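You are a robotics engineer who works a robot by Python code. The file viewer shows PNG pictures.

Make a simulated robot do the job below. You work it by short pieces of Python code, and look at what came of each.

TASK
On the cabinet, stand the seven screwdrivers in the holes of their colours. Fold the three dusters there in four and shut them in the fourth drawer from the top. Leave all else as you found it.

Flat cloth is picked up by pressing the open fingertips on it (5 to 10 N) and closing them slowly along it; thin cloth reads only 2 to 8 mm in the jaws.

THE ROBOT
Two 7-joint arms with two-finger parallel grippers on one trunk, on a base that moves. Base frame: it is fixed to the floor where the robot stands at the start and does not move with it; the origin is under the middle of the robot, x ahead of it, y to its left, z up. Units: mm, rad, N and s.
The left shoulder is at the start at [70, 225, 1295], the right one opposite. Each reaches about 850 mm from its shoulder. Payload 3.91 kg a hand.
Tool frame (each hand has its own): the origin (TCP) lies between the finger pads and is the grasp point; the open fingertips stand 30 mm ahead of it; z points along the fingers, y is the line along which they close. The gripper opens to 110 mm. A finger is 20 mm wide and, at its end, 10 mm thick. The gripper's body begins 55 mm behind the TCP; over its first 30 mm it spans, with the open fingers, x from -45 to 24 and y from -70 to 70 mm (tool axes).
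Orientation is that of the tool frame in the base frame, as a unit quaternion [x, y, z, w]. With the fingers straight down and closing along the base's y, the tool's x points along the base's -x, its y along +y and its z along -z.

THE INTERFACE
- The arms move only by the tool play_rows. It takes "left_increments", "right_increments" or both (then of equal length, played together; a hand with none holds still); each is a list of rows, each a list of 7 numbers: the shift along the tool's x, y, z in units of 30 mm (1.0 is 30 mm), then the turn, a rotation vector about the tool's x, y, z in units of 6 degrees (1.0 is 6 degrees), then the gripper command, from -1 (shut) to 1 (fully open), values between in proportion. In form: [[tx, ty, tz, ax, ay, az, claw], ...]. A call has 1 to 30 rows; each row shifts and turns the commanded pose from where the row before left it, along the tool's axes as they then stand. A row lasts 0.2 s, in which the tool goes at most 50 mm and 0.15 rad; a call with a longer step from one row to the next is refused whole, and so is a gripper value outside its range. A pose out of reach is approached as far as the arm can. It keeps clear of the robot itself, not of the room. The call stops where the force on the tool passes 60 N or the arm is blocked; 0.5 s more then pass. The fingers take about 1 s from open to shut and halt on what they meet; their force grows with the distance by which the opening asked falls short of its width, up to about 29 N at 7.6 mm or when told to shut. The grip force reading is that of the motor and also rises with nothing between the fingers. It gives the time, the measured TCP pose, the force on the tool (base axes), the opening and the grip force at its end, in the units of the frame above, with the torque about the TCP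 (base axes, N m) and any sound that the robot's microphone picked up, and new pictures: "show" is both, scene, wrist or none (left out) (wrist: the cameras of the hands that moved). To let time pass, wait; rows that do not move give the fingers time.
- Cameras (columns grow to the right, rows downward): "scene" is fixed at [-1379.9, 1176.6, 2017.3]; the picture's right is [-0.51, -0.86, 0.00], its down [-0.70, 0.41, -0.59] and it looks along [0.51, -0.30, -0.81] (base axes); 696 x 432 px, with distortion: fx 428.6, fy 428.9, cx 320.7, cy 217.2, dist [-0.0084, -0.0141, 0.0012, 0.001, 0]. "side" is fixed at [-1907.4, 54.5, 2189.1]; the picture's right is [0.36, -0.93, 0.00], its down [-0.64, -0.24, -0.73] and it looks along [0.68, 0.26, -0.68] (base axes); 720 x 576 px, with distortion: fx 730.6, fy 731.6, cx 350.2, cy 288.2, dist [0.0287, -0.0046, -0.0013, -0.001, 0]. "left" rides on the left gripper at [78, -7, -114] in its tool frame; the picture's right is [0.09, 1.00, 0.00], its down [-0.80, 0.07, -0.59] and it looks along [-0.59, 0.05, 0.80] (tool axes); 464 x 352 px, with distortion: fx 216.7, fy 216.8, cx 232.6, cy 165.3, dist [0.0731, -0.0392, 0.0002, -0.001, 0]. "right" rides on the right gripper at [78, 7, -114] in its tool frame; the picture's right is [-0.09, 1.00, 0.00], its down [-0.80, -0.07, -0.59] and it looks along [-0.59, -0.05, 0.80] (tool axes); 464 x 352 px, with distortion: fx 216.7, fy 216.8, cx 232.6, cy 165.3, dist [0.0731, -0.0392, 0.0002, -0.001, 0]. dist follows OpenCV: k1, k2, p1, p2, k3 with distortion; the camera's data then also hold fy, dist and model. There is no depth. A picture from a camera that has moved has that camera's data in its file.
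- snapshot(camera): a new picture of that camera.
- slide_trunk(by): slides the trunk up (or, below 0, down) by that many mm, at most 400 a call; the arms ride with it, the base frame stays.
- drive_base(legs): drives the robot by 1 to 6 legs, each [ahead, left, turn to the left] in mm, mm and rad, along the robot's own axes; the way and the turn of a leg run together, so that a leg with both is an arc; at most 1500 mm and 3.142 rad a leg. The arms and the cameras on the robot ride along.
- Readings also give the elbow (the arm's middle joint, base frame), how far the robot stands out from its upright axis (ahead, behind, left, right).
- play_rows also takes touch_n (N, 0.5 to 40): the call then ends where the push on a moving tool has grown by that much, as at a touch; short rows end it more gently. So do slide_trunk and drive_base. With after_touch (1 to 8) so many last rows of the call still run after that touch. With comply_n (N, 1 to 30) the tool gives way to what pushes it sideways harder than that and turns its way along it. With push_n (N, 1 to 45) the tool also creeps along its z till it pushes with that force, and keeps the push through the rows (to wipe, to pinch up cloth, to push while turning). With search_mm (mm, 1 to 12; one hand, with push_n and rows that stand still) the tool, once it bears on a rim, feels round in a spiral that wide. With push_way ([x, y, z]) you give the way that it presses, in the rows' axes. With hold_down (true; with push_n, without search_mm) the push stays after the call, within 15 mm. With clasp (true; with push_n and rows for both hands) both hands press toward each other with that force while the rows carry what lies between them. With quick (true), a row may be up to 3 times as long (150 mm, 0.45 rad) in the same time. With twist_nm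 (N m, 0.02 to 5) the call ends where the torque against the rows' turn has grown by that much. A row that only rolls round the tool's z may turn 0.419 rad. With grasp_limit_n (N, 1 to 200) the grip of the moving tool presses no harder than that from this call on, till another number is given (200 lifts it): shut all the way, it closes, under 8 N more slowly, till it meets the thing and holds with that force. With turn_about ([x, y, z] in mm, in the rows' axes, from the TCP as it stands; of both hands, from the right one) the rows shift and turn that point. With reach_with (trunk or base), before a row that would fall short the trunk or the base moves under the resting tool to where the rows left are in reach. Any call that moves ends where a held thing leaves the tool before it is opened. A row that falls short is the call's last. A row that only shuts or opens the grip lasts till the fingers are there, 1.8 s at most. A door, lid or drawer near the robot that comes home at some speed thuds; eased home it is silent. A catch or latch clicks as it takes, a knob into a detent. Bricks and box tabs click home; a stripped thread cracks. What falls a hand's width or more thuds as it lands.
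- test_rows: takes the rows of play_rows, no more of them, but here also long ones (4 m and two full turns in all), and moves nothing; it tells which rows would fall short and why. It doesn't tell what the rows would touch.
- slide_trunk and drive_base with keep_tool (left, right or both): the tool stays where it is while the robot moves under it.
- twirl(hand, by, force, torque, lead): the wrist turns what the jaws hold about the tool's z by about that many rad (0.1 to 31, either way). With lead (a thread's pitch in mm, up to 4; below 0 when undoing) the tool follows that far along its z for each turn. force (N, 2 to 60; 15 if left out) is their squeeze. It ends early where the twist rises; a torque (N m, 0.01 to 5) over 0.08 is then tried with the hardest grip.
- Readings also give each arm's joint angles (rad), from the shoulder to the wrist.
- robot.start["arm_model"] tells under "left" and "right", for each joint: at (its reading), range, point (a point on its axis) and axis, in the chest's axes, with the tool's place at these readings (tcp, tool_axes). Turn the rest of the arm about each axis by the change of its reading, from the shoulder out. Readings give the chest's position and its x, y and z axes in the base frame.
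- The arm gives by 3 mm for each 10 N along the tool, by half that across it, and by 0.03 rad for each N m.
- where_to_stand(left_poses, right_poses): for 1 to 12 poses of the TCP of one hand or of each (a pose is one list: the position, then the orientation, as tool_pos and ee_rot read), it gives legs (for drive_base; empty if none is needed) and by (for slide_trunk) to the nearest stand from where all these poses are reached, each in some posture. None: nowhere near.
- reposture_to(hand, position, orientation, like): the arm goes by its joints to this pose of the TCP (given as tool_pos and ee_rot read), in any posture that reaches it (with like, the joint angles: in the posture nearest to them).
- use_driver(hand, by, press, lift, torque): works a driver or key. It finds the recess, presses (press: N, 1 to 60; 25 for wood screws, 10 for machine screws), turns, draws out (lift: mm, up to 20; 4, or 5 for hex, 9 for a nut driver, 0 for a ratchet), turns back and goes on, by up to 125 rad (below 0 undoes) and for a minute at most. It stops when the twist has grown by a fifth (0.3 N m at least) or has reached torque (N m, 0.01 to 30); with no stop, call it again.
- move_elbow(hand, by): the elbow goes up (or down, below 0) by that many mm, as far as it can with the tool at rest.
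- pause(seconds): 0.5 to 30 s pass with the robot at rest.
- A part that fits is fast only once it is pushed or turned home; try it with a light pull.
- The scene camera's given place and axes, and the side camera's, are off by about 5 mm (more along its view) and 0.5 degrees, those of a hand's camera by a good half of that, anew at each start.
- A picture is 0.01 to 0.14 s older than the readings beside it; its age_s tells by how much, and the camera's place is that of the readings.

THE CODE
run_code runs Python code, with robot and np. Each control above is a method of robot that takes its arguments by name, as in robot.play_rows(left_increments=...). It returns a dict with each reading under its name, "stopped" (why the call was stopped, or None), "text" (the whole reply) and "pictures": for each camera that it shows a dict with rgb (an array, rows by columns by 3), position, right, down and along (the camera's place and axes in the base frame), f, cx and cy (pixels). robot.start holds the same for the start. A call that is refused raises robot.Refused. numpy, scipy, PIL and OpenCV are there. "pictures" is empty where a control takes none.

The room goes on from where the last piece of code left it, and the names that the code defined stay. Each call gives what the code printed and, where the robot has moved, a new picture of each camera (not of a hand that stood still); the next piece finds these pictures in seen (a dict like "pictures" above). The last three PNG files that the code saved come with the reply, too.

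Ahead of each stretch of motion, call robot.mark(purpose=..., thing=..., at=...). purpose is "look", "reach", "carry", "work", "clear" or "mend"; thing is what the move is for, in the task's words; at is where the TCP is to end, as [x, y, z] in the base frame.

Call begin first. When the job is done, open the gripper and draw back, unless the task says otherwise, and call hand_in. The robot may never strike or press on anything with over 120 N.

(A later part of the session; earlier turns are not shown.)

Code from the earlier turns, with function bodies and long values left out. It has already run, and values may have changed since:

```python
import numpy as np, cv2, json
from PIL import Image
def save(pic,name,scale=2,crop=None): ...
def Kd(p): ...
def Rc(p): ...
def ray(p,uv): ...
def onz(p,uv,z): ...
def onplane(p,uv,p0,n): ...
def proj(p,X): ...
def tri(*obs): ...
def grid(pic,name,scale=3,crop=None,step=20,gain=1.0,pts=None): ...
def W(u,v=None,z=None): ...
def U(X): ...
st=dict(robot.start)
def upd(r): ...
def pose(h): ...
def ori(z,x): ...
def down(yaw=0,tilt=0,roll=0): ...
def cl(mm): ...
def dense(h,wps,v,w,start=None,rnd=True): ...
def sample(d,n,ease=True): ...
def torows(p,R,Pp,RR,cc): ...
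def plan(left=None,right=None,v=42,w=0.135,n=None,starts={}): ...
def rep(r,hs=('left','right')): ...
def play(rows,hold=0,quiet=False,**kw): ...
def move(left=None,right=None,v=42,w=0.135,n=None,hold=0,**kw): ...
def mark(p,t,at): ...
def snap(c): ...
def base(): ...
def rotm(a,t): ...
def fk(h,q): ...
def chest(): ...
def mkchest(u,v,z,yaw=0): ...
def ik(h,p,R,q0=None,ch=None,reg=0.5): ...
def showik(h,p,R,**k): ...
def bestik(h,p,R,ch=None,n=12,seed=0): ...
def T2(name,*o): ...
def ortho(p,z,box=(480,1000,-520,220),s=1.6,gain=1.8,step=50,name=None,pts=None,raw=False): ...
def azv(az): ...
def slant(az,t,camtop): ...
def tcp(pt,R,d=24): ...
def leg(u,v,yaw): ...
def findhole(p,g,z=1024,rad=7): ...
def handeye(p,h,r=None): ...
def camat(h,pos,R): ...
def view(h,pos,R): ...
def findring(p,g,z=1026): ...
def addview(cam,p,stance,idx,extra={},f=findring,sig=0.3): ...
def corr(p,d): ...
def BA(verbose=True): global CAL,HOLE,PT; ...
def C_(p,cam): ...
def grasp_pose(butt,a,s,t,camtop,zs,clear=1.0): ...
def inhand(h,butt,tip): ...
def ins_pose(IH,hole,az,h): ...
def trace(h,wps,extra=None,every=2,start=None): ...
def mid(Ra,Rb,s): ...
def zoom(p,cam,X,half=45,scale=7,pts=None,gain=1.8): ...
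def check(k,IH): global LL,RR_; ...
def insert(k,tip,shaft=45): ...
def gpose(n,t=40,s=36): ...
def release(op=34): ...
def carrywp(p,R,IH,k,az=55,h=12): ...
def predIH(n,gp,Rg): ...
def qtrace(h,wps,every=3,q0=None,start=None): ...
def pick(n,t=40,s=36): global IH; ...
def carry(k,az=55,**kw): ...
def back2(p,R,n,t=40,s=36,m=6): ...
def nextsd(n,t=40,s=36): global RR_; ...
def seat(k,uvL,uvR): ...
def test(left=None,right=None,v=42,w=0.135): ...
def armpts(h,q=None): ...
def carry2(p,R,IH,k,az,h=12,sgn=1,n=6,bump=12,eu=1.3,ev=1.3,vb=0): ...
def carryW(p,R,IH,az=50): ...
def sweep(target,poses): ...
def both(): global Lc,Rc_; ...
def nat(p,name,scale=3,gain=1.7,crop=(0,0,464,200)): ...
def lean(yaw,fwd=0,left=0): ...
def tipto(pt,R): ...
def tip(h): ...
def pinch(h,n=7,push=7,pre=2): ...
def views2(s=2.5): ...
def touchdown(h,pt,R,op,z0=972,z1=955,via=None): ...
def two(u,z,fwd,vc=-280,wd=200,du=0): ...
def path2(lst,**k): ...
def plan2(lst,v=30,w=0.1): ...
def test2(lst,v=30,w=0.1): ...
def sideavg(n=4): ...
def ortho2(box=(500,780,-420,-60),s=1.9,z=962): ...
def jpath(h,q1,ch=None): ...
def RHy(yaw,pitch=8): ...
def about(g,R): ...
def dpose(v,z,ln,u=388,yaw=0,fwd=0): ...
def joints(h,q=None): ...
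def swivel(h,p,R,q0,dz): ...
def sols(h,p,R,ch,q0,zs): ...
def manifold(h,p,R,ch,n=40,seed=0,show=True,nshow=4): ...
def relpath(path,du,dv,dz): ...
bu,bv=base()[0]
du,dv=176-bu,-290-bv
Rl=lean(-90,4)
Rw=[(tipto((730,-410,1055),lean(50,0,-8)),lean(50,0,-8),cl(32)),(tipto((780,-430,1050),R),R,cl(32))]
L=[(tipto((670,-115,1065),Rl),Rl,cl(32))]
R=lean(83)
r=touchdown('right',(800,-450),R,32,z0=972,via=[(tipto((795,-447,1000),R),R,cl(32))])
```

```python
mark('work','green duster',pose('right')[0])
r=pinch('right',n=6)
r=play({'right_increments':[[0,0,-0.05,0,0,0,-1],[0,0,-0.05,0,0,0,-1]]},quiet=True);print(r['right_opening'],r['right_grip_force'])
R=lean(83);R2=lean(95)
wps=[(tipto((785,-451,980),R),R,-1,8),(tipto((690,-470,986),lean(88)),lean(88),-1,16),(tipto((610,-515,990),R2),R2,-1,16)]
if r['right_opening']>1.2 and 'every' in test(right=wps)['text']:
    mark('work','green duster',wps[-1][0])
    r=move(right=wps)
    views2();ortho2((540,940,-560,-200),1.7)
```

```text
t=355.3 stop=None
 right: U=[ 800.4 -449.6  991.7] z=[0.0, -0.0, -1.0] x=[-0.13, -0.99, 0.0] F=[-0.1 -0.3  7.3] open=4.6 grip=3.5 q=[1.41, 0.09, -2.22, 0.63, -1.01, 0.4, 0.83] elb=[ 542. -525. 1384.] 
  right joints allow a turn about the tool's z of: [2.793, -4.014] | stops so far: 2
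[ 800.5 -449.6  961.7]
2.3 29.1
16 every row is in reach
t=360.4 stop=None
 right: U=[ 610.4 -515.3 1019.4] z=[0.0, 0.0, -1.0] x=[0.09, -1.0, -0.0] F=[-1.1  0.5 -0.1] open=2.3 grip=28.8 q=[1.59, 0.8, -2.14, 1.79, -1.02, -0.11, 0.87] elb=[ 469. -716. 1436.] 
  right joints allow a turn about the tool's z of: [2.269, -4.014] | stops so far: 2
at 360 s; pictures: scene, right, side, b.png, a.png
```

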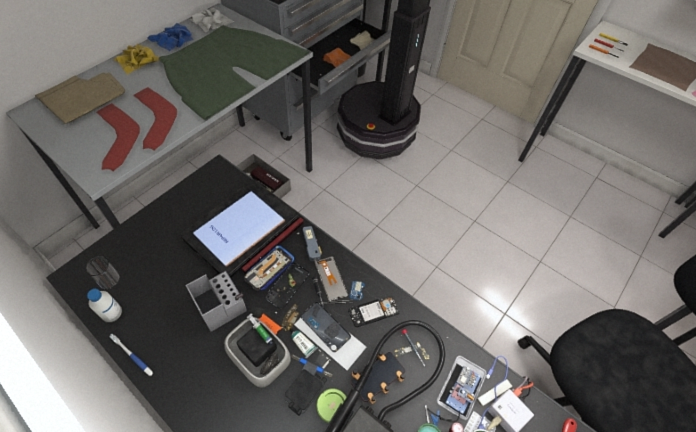

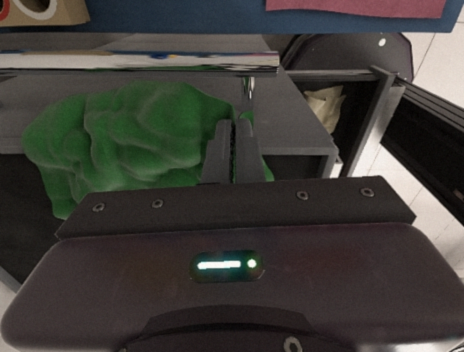

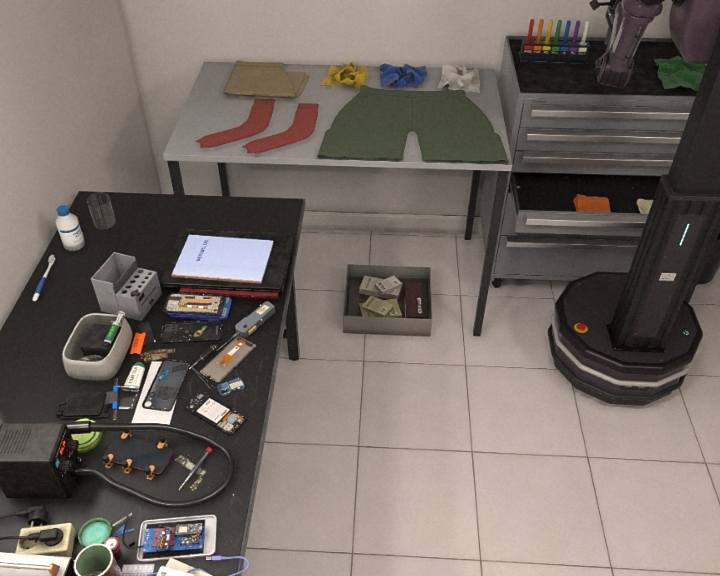

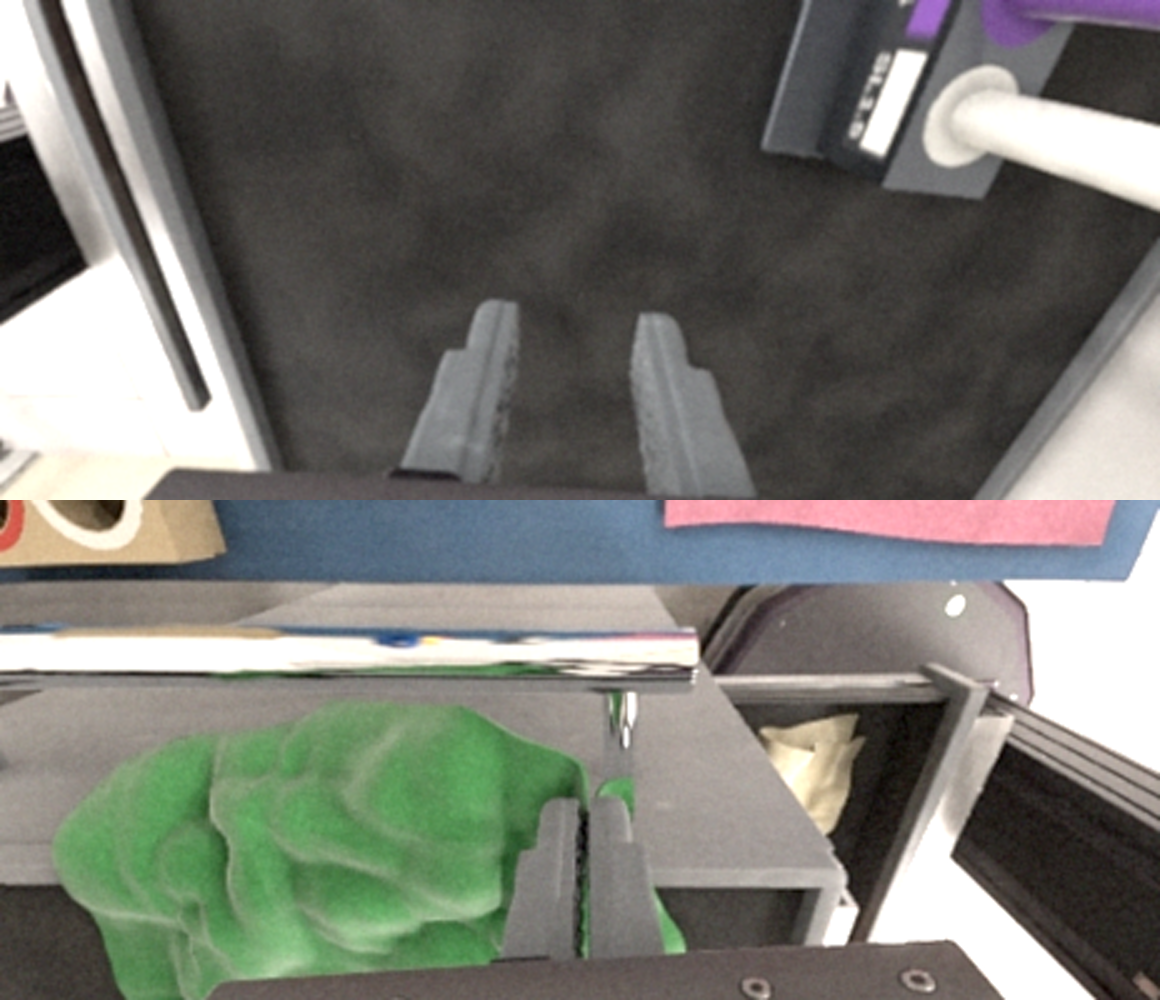

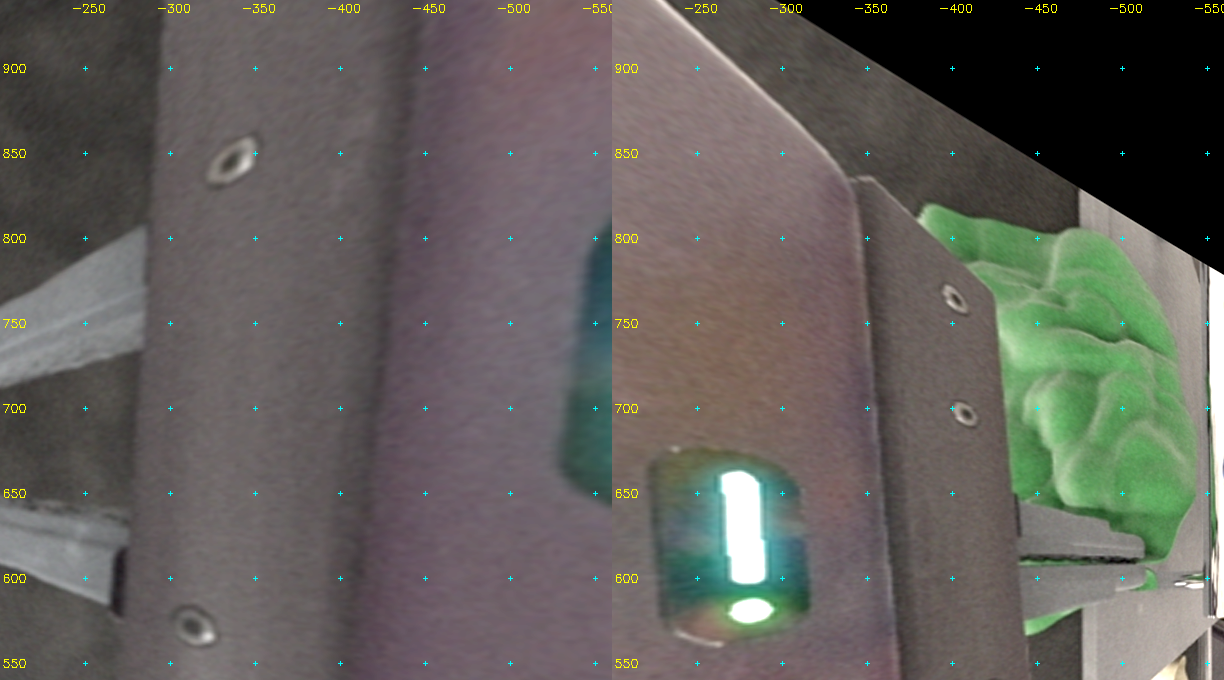

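```python
p=sideavg(8);ortho(p,965,(520,900,-540,-200),2.2,name='a.png',gain=2.2);grid(p,'c.png',9,(630,30,720,110),step=10,gain=1.8)
```

```text
at 361 s; pictures: a.png, c.png
```

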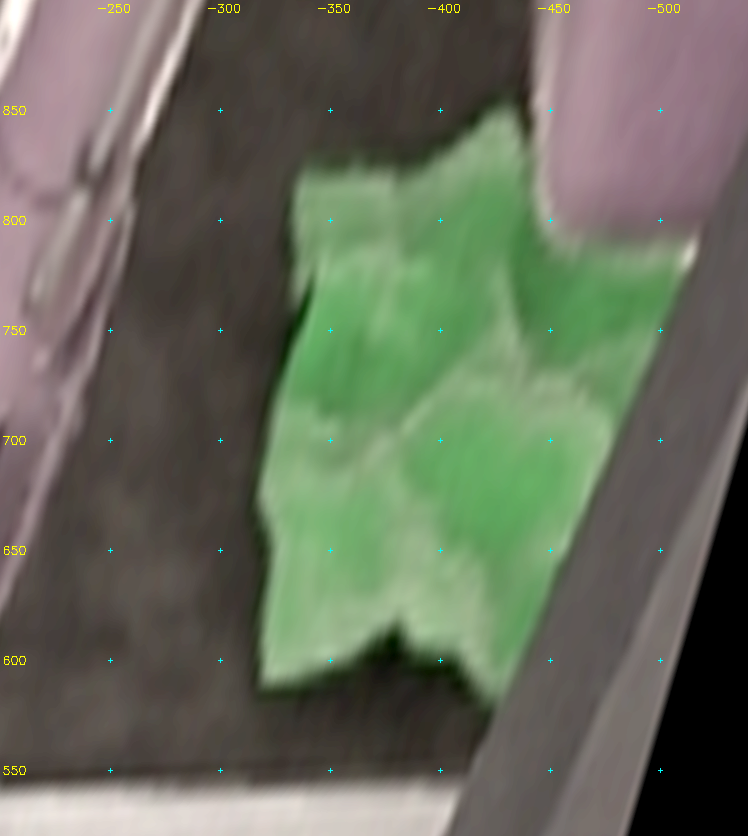

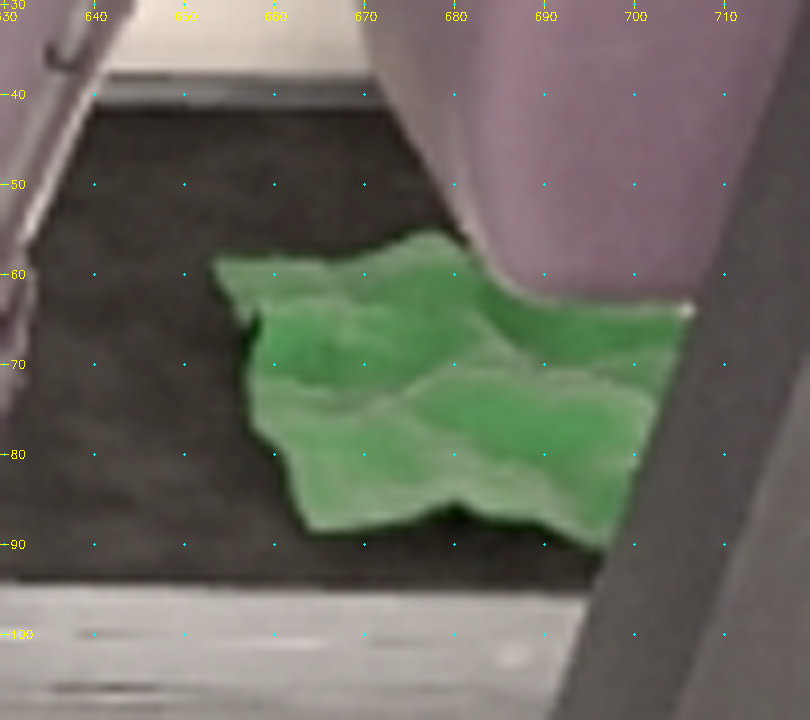

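```python
R=lean(-90)
r=test(left=[(tipto((625,-300,1040),R),R,cl(32)),(tipto((618,-336,1000),R),R,cl(32)),(tipto((618,-336,957),R),R,cl(32))],v=30)
if 'every' in r['text']:
    mark('reach','green duster',tipto((618,-336,962),R))
    r=move(left=[(tipto((622,-305,1035),R),R,cl(32))],v=30)
    views2();ortho(Lc,962,(540,800,-480,-260),3,gain=2.2,name='a.png',step=20);
```

```text
11 left hand would fall short: row 9, 10, 11 (row 9: the arm would meet the robot's body; short by 8.0 mm and 0.0 rad; another posture of the arm reaches the last pose; with reach_with the robot looks for a place from which the rows are in reach)
at 361 s; pictures: scene, side
```

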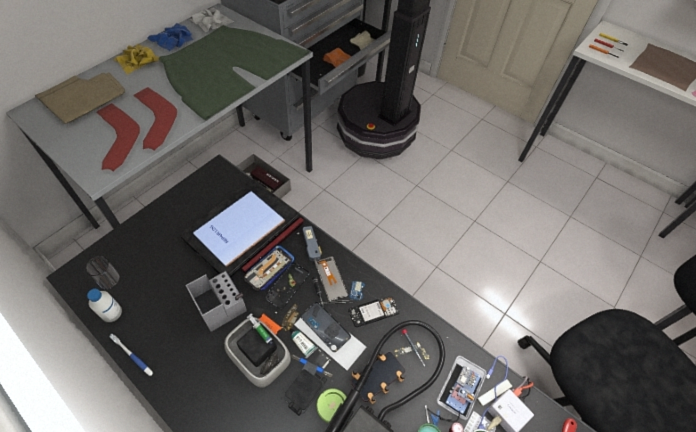

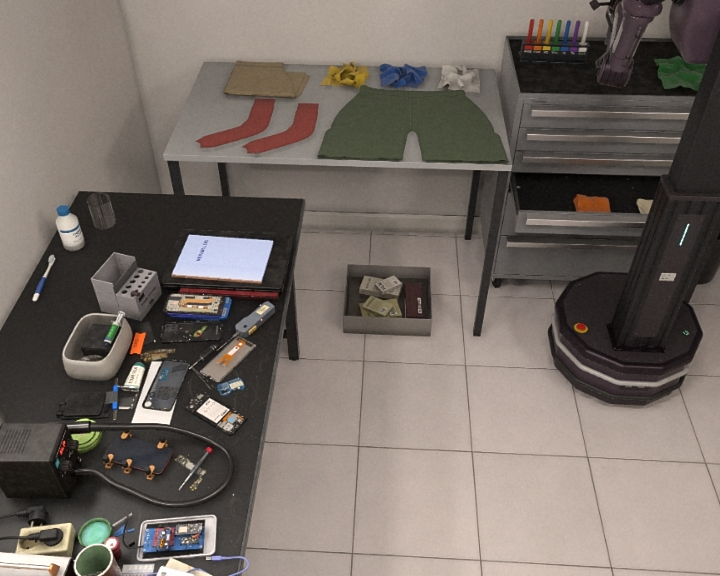

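```python
R=lean(-90)
wp=[(tipto((628,-265,1030),R),R,cl(32))]
r=test(left=wp,v=30)
o=manifold('left',wp[0][0],R,chest(),n=40,nshow=12)
```

```text
7 every row is in reach
     [0.18, -0.09, -0.49, 1.7, 0.02, -1.9, -1.09] elb [ 322. -101. 1153.] j5 [ 565. -233. 1226.] j6 [ 628. -265. 1250.]
     [0.17, -0.11, -0.45, 1.7, -0.07, -1.9, -1.04] elb [ 319. -106. 1153.] j5 [ 567. -229. 1226.] j6 [ 628. -265. 1250.]
     [0.24, -0.02, -0.62, 1.68, 0.38, -1.91, -1.32] elb [ 338.  -81. 1155.] j5 [ 559. -248. 1225.] j6 [ 628. -265. 1250.]
     [0.15, -0.22, -0.3, 1.67, -0.48, -1.92, -0.78] elb [ 313. -135. 1157.] j5 [ 578. -215. 1224.] j6 [ 628. -265. 1250.]
     [0.15, -0.28, -0.22, 1.65, -0.69, -1.94, -0.65] elb [ 313. -151. 1161.] j5 [ 586. -210. 1223.] j6 [ 628. -265. 1250.]
     [1.3, 0.29, -1.6, 1.5, -1.45, -0.26, 1.2] elb [ 533.    1. 1362.] j5 [ 646. -258. 1323.] j6 [ 628. -265. 1250.]
     [1.32, 0.29, -1.62, 1.5, -1.43, -0.24, 1.21] elb [ 534.    1. 1367.] j5 [ 644. -259. 1323.] j6 [ 628. -265. 1250.]
     [1.32, 0.29, -1.63, 1.5, -1.42, -0.23, 1.21] elb [ 535.    1. 1369.] j5 [ 644. -259. 1323.] j6 [ 628. -265. 1250.]
     [1.35, 0.28, -1.66, 1.51, -1.4, -0.21, 1.22] elb [ 536.    1. 1375.] j5 [ 642. -260. 1323.] j6 [ 628. -265. 1250.]
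     [1.37, 0.28, -1.69, 1.51, -1.38, -0.19, 1.23] elb [ 538.    0. 1380.] j5 [ 641. -260. 1324.] j6 [ 628. -265. 1250.]
     [1.51, 0.25, -1.88, 1.55, -1.25, -0.06, 1.3] elb [ 545.   -8. 1417.] j5 [ 632. -264. 1325.] j6 [ 628. -265. 1250.]
     [1.54, 0.24, -1.92, 1.56, -1.21, -0.03, 1.32] elb [ 546.  -11. 1426.] j5 [ 630. -264. 1325.] j6 [ 628. -265. 1250.]
at 361 s; pictures: scene, side
```

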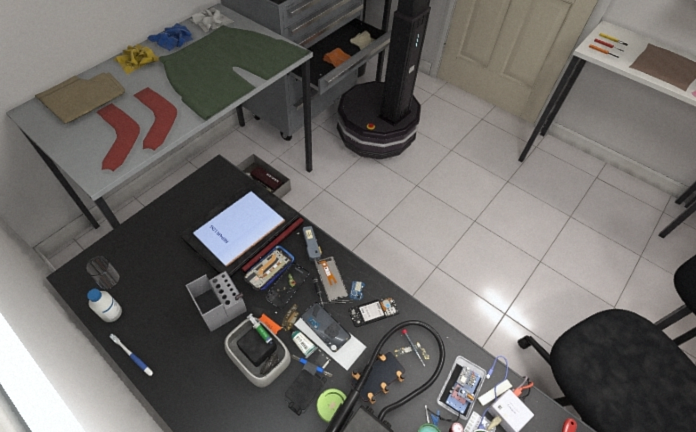

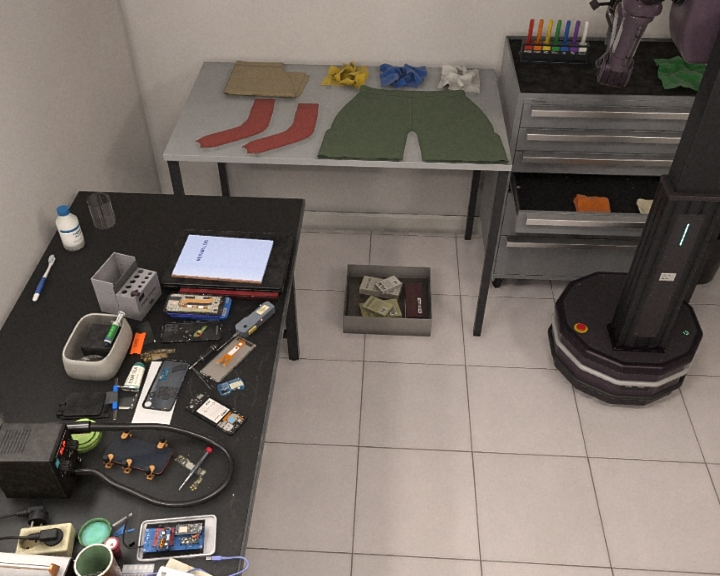

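```python
R=lean(-90)
for du,dv in [(-97,0),(-97,-30),(-97,-60),(-110,-60)]:
    print(du,dv,end=': ');r=test(left=[(tipto((625-du,-300-dv,1035),R),R,cl(32)),(tipto((618-du,-338-dv,1000),R),R,cl(32)),(tipto((618-du,-342-dv,955),R),R,cl(32))],v=30)
```

```text
-97 0: 11 left hand would fall short: row 7, 8, 9, 10, 11 (row 7: the arm would meet the robot's body; short by 10.0 mm and 0.0 rad; another posture of the arm reaches the last pose; with reach_with the robot looks for a place from which the rows are in reach)
-97 -30: 10 left hand would fall short: row 7, 8, 9, 10 (row 7: the arm would meet the robot's body; short by 9.0 mm and 0.0 rad; another posture of the arm reaches the last pose; with reach_with the robot looks for a place from which the rows are in reach)
-97 -60: 9 left hand would fall short: row 7, 8, 9 (row 7: the arm would meet the robot's body; short by 22.0 mm and 0.0 rad; another posture of the arm reaches the last pose; with reach_with the robot looks for a place from which the rows are in reach)
-110 -60: 10 left hand would fall short: row 8, 9, 10 (row 8: the arm would meet the robot's body; short by 26.0 mm and 0.0 rad; another posture of the arm reaches the last pose; with reach_with the robot looks for a place from which the rows are in reach)
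at 361 s; pictures: scene, side
```

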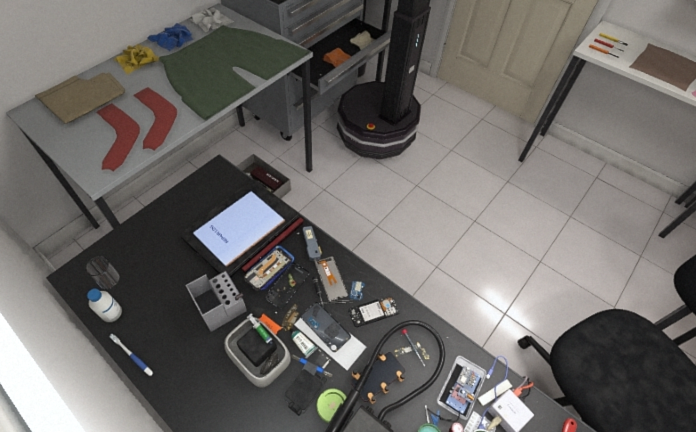

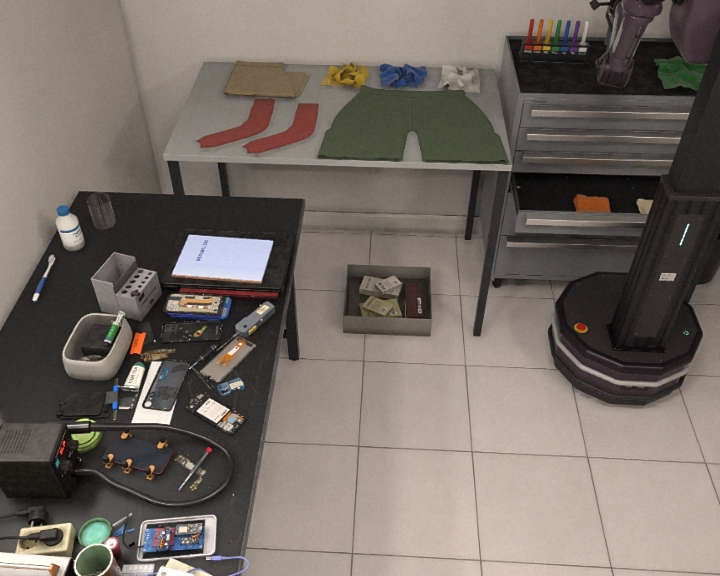

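```python
R=lean(-90)
for du,dv in [(-97,-90),(-97,-110),(-97,-130),(-80,-100)]:
    print(du,dv,end=': ');r=test(left=[(tipto((625-du,-300-dv,1035),R),R,cl(32)),(tipto((618-du,-338-dv,1000),R),R,cl(32)),(tipto((618-du,-342-dv,955),R),R,cl(32))],v=30)
```

```text
-97 -90: 9 left hand would fall short: row 8, 9 (row 8: the arm would meet the robot's body; short by 15.0 mm and 0.0 rad; another posture of the arm reaches the last pose; with reach_with the robot looks for a place from which the rows are in reach)
-97 -110: 8 every row is in reach
-97 -130: 8 every row is in reach
-80 -100: 8 every row is in reach
at 361 s; pictures: scene, side
```

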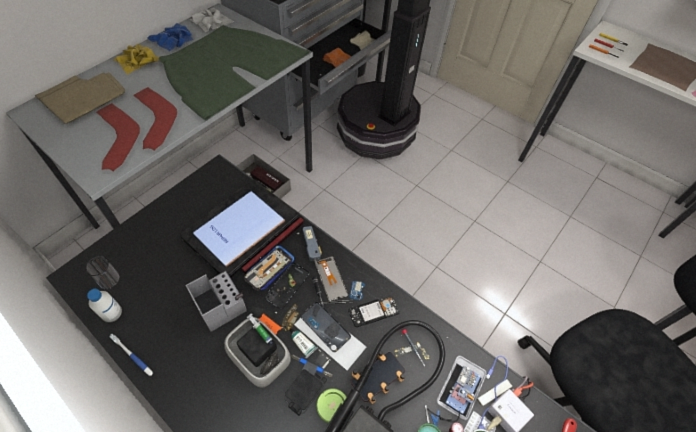

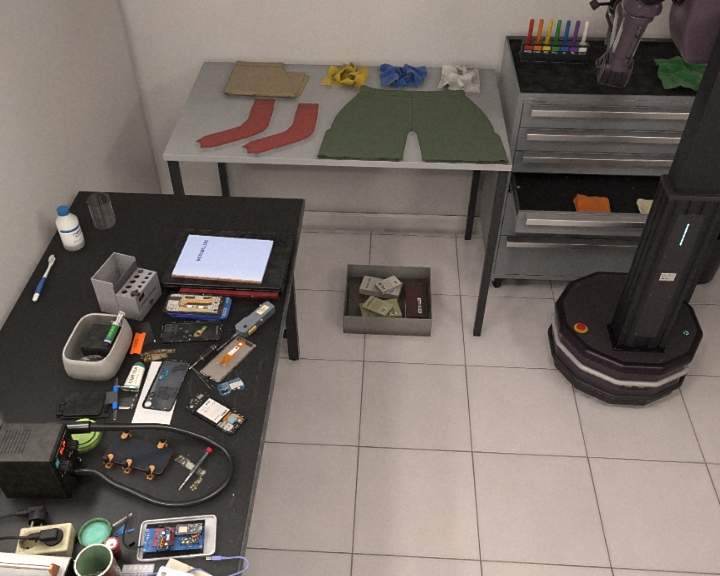

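```python
ps=snap('scene')
for uv in [(440,79),(470,95),(540,127),(412,72),(377,101),(521,160),(310,172)]:
    print(uv,U(onz(ps,uv,0)).round())
print(st['stands out'])
```

```text
(440, 79) [  219. -1131.     0.]
(470, 95) [  -49. -1119.     0.]
(540, 127) [ -586. -1144.     0.]
(412, 72) [  428. -1059.    -0.]
(377, 101) [ 414. -602.    0.]
(521, 160) [-635. -766.    0.]
(310, 172) [300. 229.   0.]
[540.0, 260.0, 290.0, 510.0]
at 361 s; pictures: none, as the robot has not moved
```

```python
R=lean(-90)
mark('reach','green duster',tipto((618,-336,962),R))
r=upd(robot.drive_base(legs=[leg(84,-408,0)],keep_tool='right'));rep(r);print(base())
if 'every' in test(left=[(tipto((615,-305,1030),R),R,cl(32)),(tipto((618,-338,1000),R),R,cl(32)),(tipto((618,-340,955),R),R,cl(32))],v=30)['text']:
    r=move(left=[(tipto((612,-300,1030),R),R,cl(32))],v=26)
views2();ortho(Lc,962,(540,800,-480,-260),3,gain=2.2,name='a.png',step=20);
```

```text
t=364.1 stop=None
 left: U=[ 576.4 -234.6 1095.2] z=[0.07, -0.0, -1.0] x=[-0.0, 1.0, -0.0] F=[ 0.5 -0.9 -0.4] open=33.4 grip=0.1 q=[0.18, 0.05, -0.22, 1.84, 0.21, -1.94, -1.56] elb=[ 230. -172. 1153.]
 right: U=[ 612.5 -515.5 1018.9] z=[0.0, 0.0, -1.0] x=[0.09, -1.0, 0.0] F=[-2.  -0.7  0.2] open=2.3 grip=29.4 q=[1.51, 0.33, -2.03, 1.31, -1.09, 0.06, 0.92] elb=[ 445. -712. 1417.] 
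  stops so far: 2
(array([  84. , -404.4]), np.float64(-0.15504082315379972))
7 every row is in reach
t=366.1 stop=None
 left: U=[ 611.5 -299.8 1059.8] z=[0.0, -0.0, -1.0] x=[-0.0, 1.0, -0.0] F=[1.  0.3 0.7] open=33.4 grip=0.1 q=[0.33, -0.04, -0.32, 1.54, 0.21, -1.87, -1.45] elb=[ 271. -202. 1167.] 
  left joints allow a turn about the tool's z of: [1.396, -0.873] | stops so far: 2
at 366 s; pictures: scene, left, side, b.png, a.png
```

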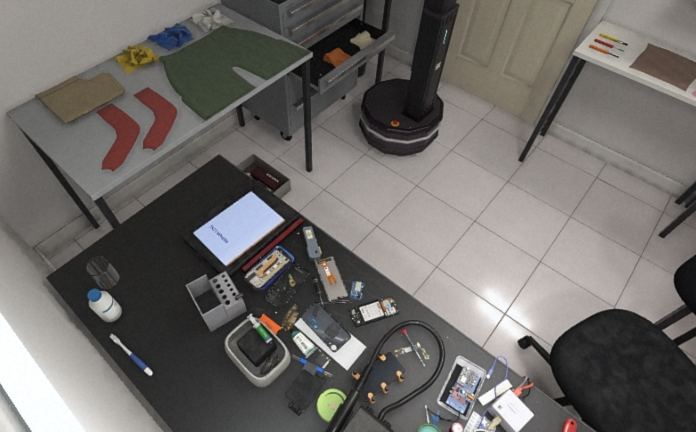

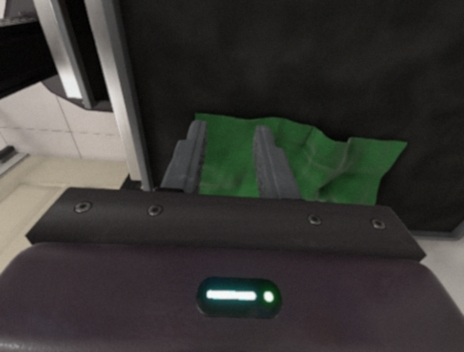

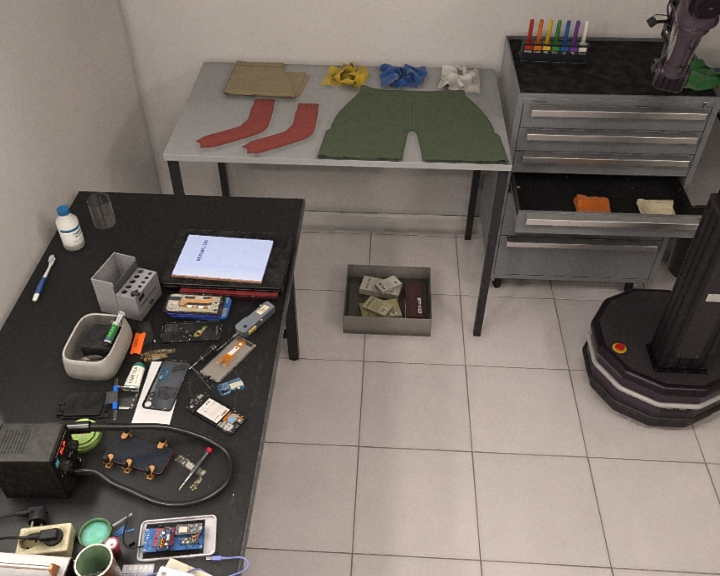

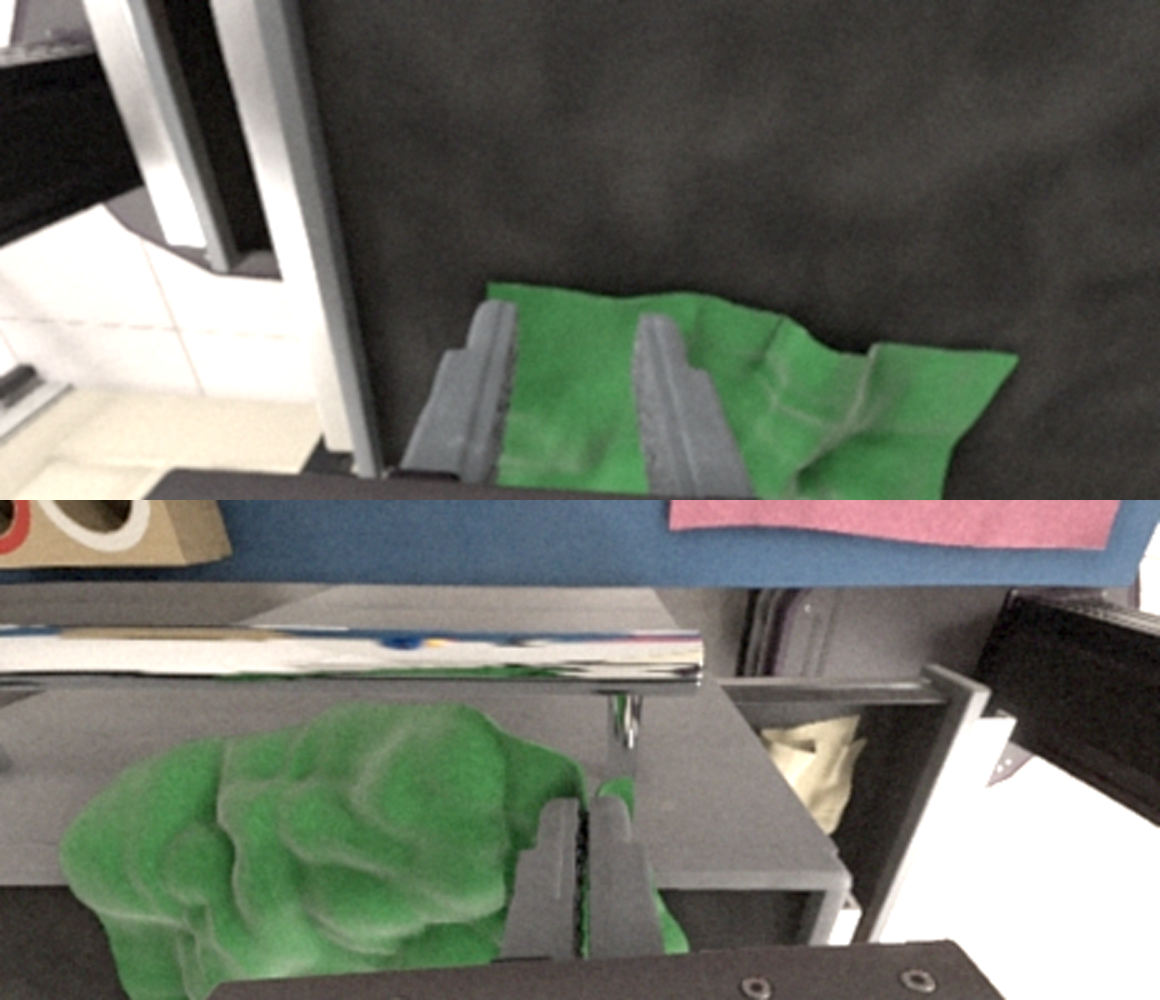

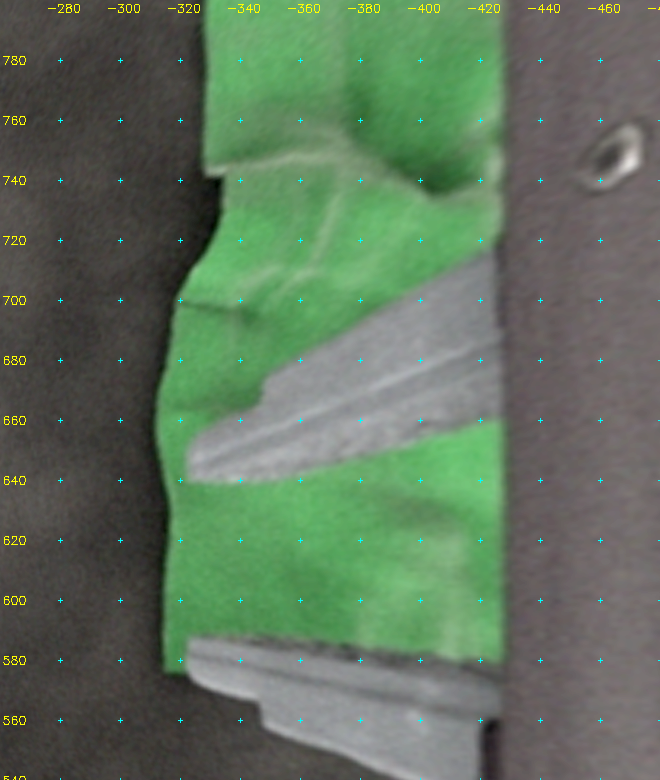

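```python
R=lean(-90)
r=touchdown('left',(607,-332),R,32,z0=972,via=[(tipto((608,-326,998),R),R,cl(32))])
views2();ortho(Lc,962,(540,700,-420,-280),4,gain=2.2,name='a.png',step=20);
```

```text
touch [ 607.1 -332.6  962. ] True [1.5, -0.1, 2.5]
at 369 s; pictures: scene, left, side, b.png, a.png
```

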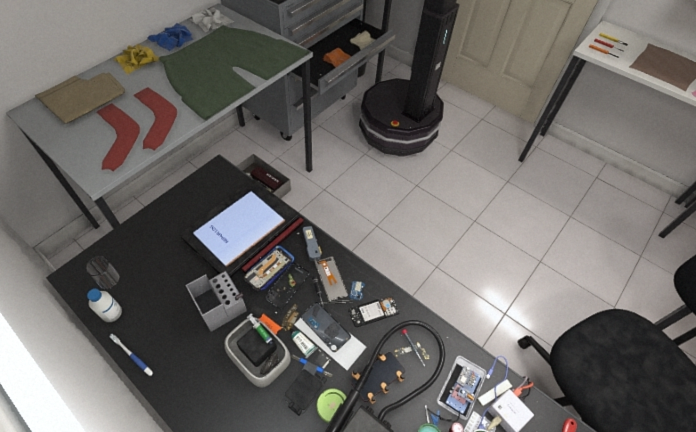

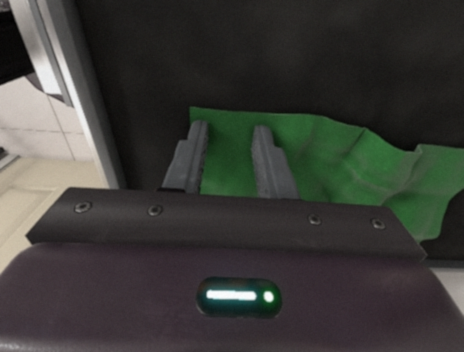

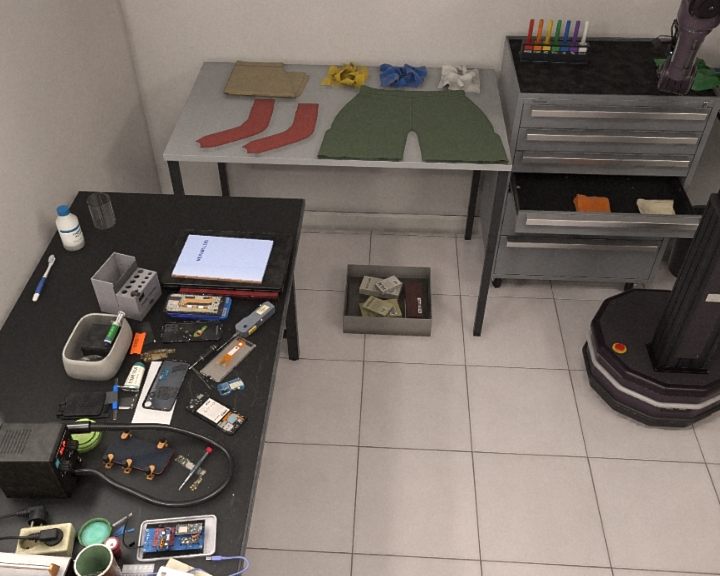

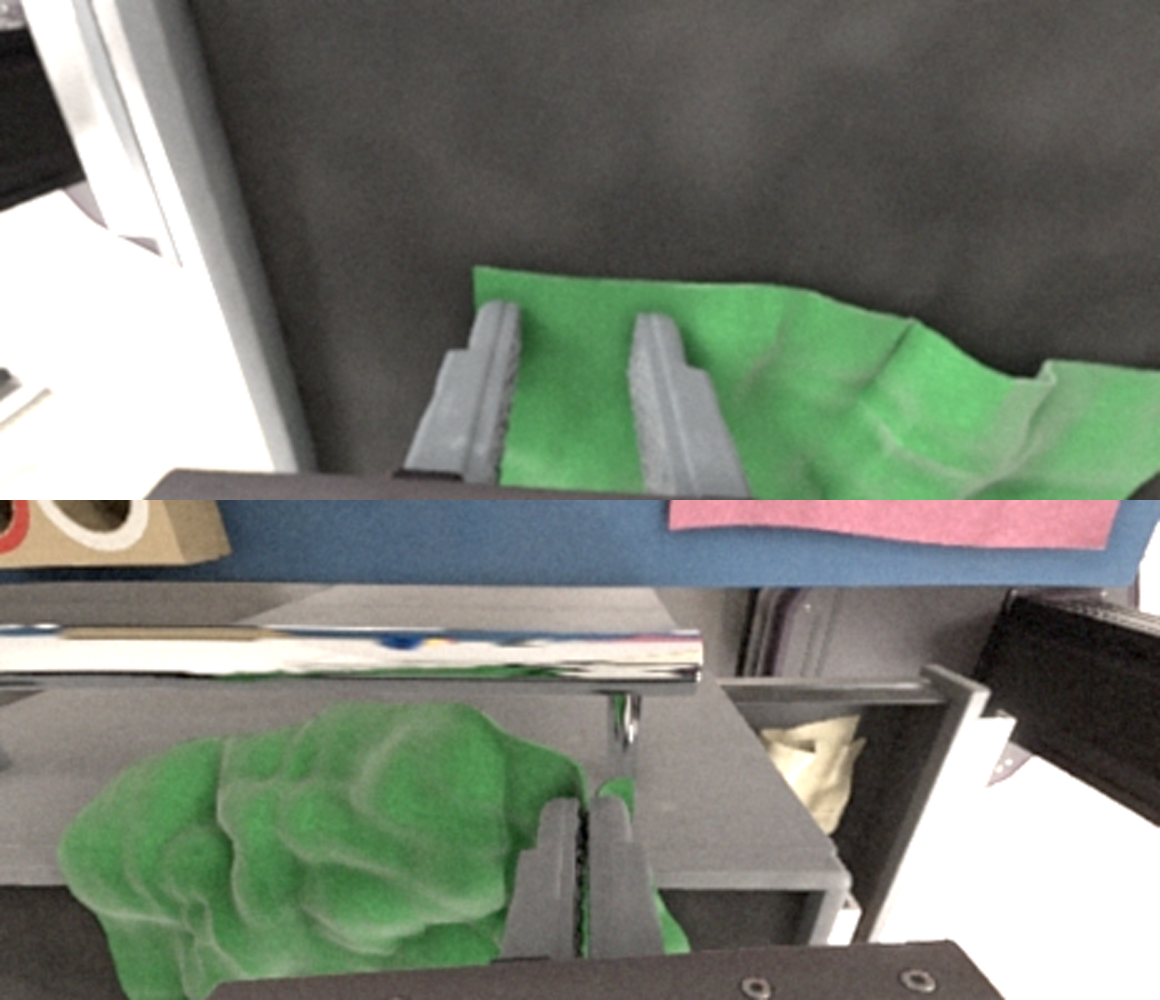

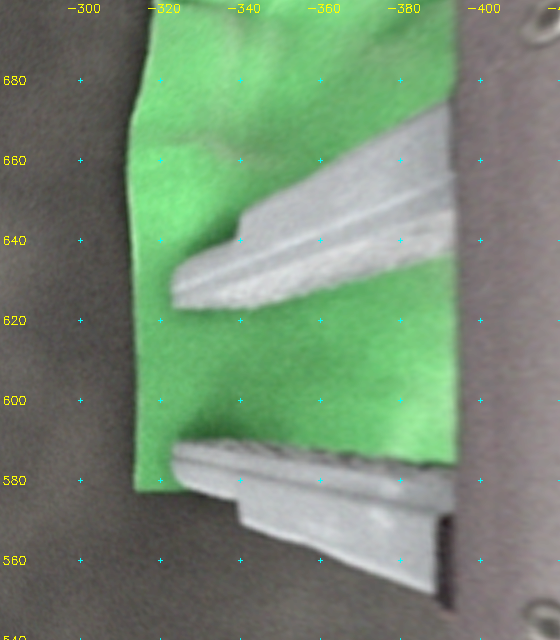

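```python
mark('work','green duster',pose('left')[0])
r=pinch('left',n=6)
r=play({'left_increments':[[0,0,-0.05,0,0,0,-1],[0,0,-0.05,0,0,0,-1]]},quiet=True);print(r['left_opening'],r['left_grip_force'])
up=[(598,1015,0,-410,188,0),(555,1110,12,-355,197,0),(505,1200,25,-332,201,0)]
if r['left_opening']>1.2 and test2(up,26):
    mark('work','green duster',two(*up[-1])[0][0])
    r=play(plan2(up,24),hold=3)
    views2()
    p=sideavg();grid(p,'c.png',5,(600,0,720,140),gain=1.5)
```

```text
t=372.9 stop=None
 left: U=[ 607.1 -332.6  991.7] z=[0.0, 0.0, -1.0] x=[0.0, 1.0, 0.0] F=[1.2 1.2 8. ] open=2.3 grip=28.8 q=[0.3, -0.09, -0.36, 1.36, 0.2, -1.68, -1.4] elb=[ 263. -217. 1165.] 
  left joints allow a turn about the tool's z of: [2.967, -1.222] | stops so far: 2
[ 607.1 -332.5  961.7]
2.3 28.8
every row is in reach
t=377.7 stop=None
 left: U=[ 493.1 -231.2 1227.2] z=[0.42, -0.01, -0.91] x=[0.0, 1.0, -0.01] F=[ 1.2  0.7 -1.5] open=2.3 grip=28.8 q=[-0.0, 0.21, -0.27, 2.47, 0.19, -2.0, -1.41] elb=[ 175. -125. 1150.]
 right: U=[ 491.5 -431.3 1227.6] z=[0.42, -0.0, -0.91] x=[-0.0, -1.0, -0.0] F=[0.5 0.7 0. ] open=1.9 grip=28.6 q=[2.1, 0.25, -1.92, 2.18, -1.25, -0.11, 1.9] elb=[ 416. -689. 1587.] 
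  left joints allow a turn about the tool's z of: [1.745, -0.524] | right joints allow a turn about the tool's z of: [1.047, -5.061] | stops so far: 2
at 378 s; pictures: scene, right, left, side, b.png, c.png
```

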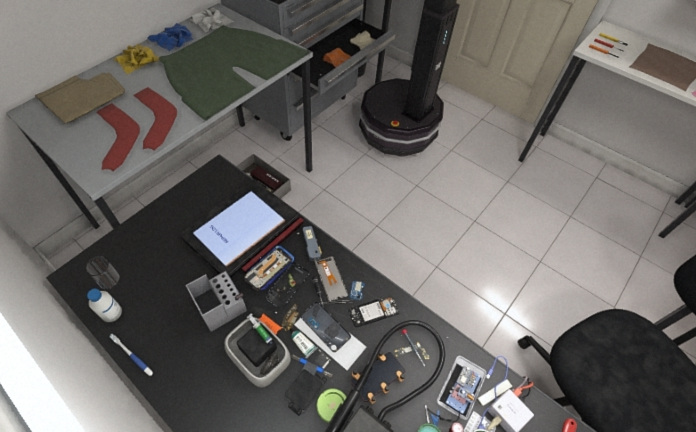

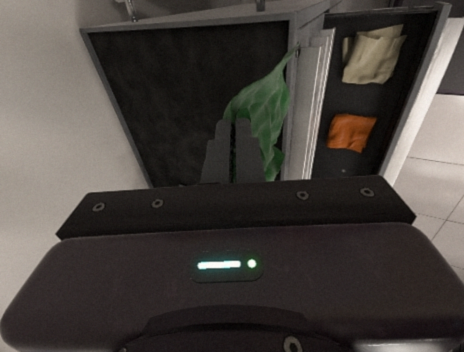

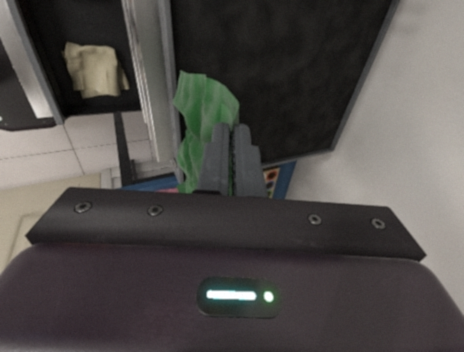

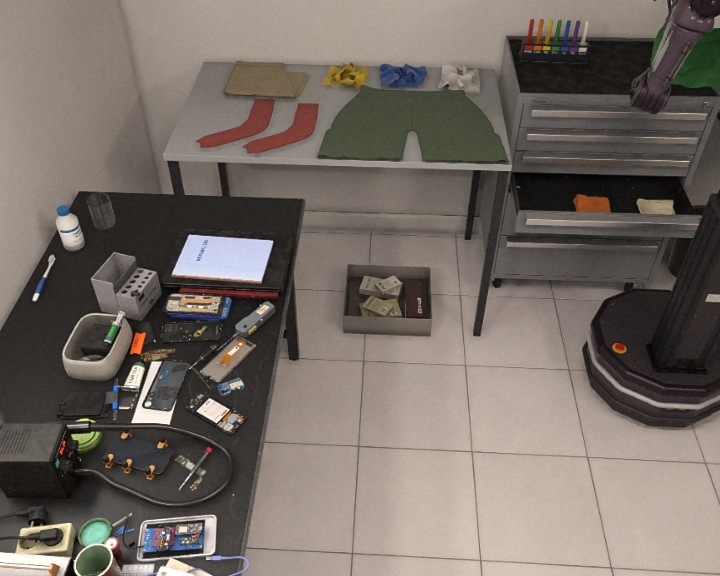

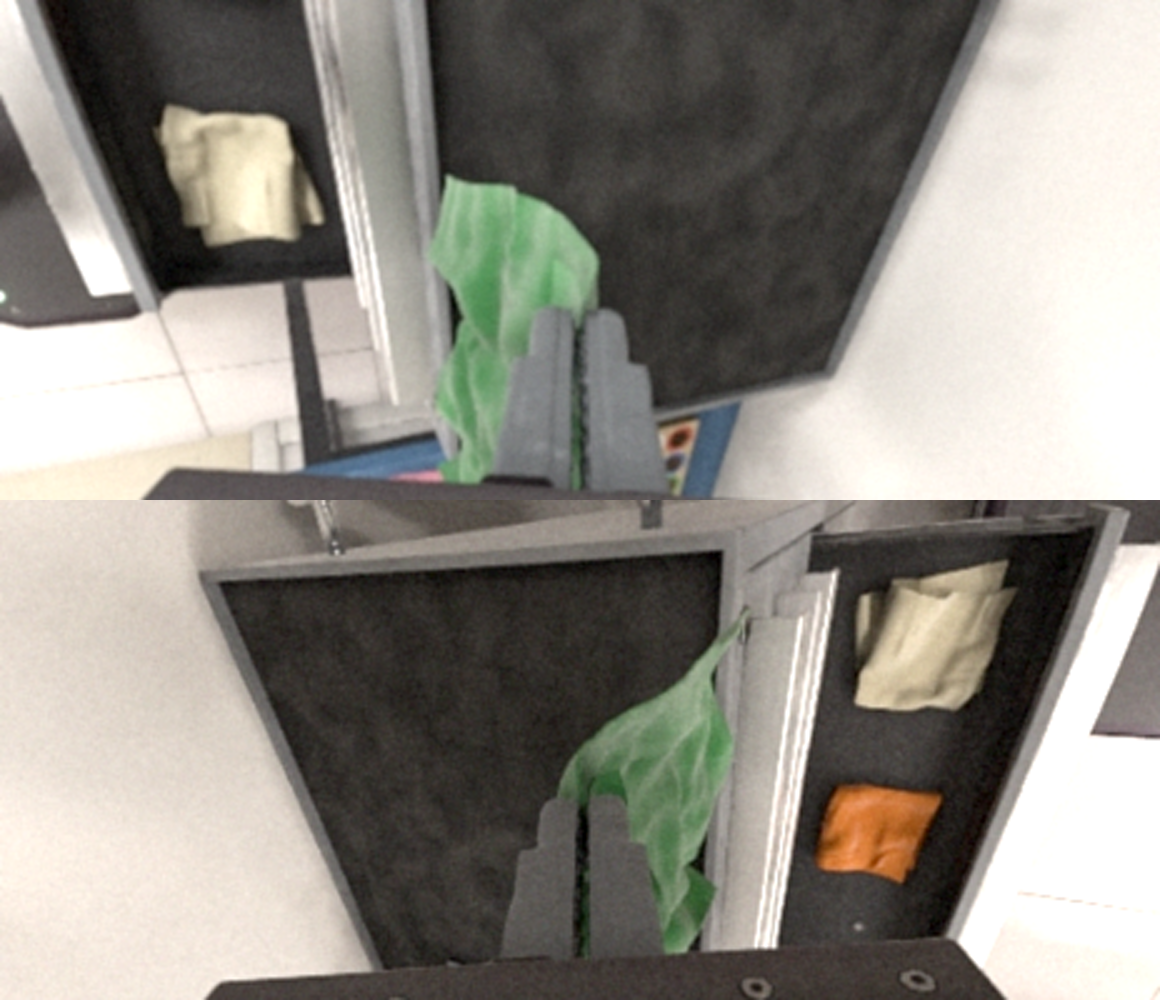

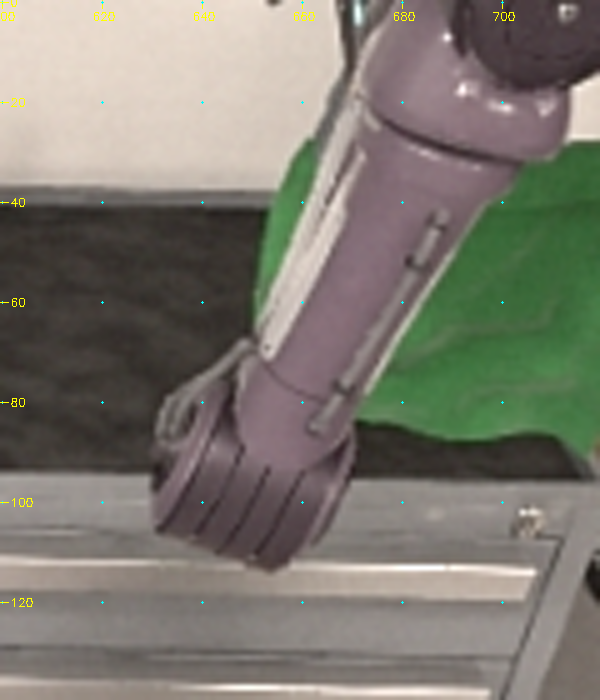

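```python
Image.fromarray(np.hstack([ortho(Lc,575,(290,500,-470,-30),1.6,gain=1.3),ortho(Rc_,575,(290,500,-470,-30),1.6,gain=1.3)])).save('c.png')
lay=[(543,1155,20,-326,202,0),(598,1115,14,-326,202,0),(666,1060,8,-326,202,0),(714,1020,4,-326,202,0)]
if test2(lay,20):
    mark('work','green duster',two(*lay[-1])[0][0])
    r=play(plan2(lay,20))
    views2();ortho2(box=(500,780,-510,-150))
```

```text
every row is in reach
t=382.9 stop=None
 left: U=[ 712.2 -223.8 1050.8] z=[0.08, 0.0, -1.0] x=[-0.0, 1.0, 0.0] F=[ 0.5 -0.7 -0.8] open=2.3 grip=28.8 q=[0.57, -0.04, -0.1, 1.17, 0.13, -1.66, -1.59] elb=[ 334. -196. 1202.]
 right: U=[ 712.8 -427.9 1049.7] z=[0.07, -0.0, -1.0] x=[-0.0, -1.0, 0.0] F=[-0.4  1.8 -0.1] open=1.9 grip=29.3 q=[1.51, -0.16, -2.22, 0.62, -1.06, 0.4, 0.94] elb=[ 450. -568. 1413.] 
  left joints allow a turn about the tool's z of: [3.142, -3.84] | right joints allow a turn about the tool's z of: [2.793, -4.189] | stops so far: 2
at 383 s; pictures: scene, right, left, side, c.png, b.png, a.png
```

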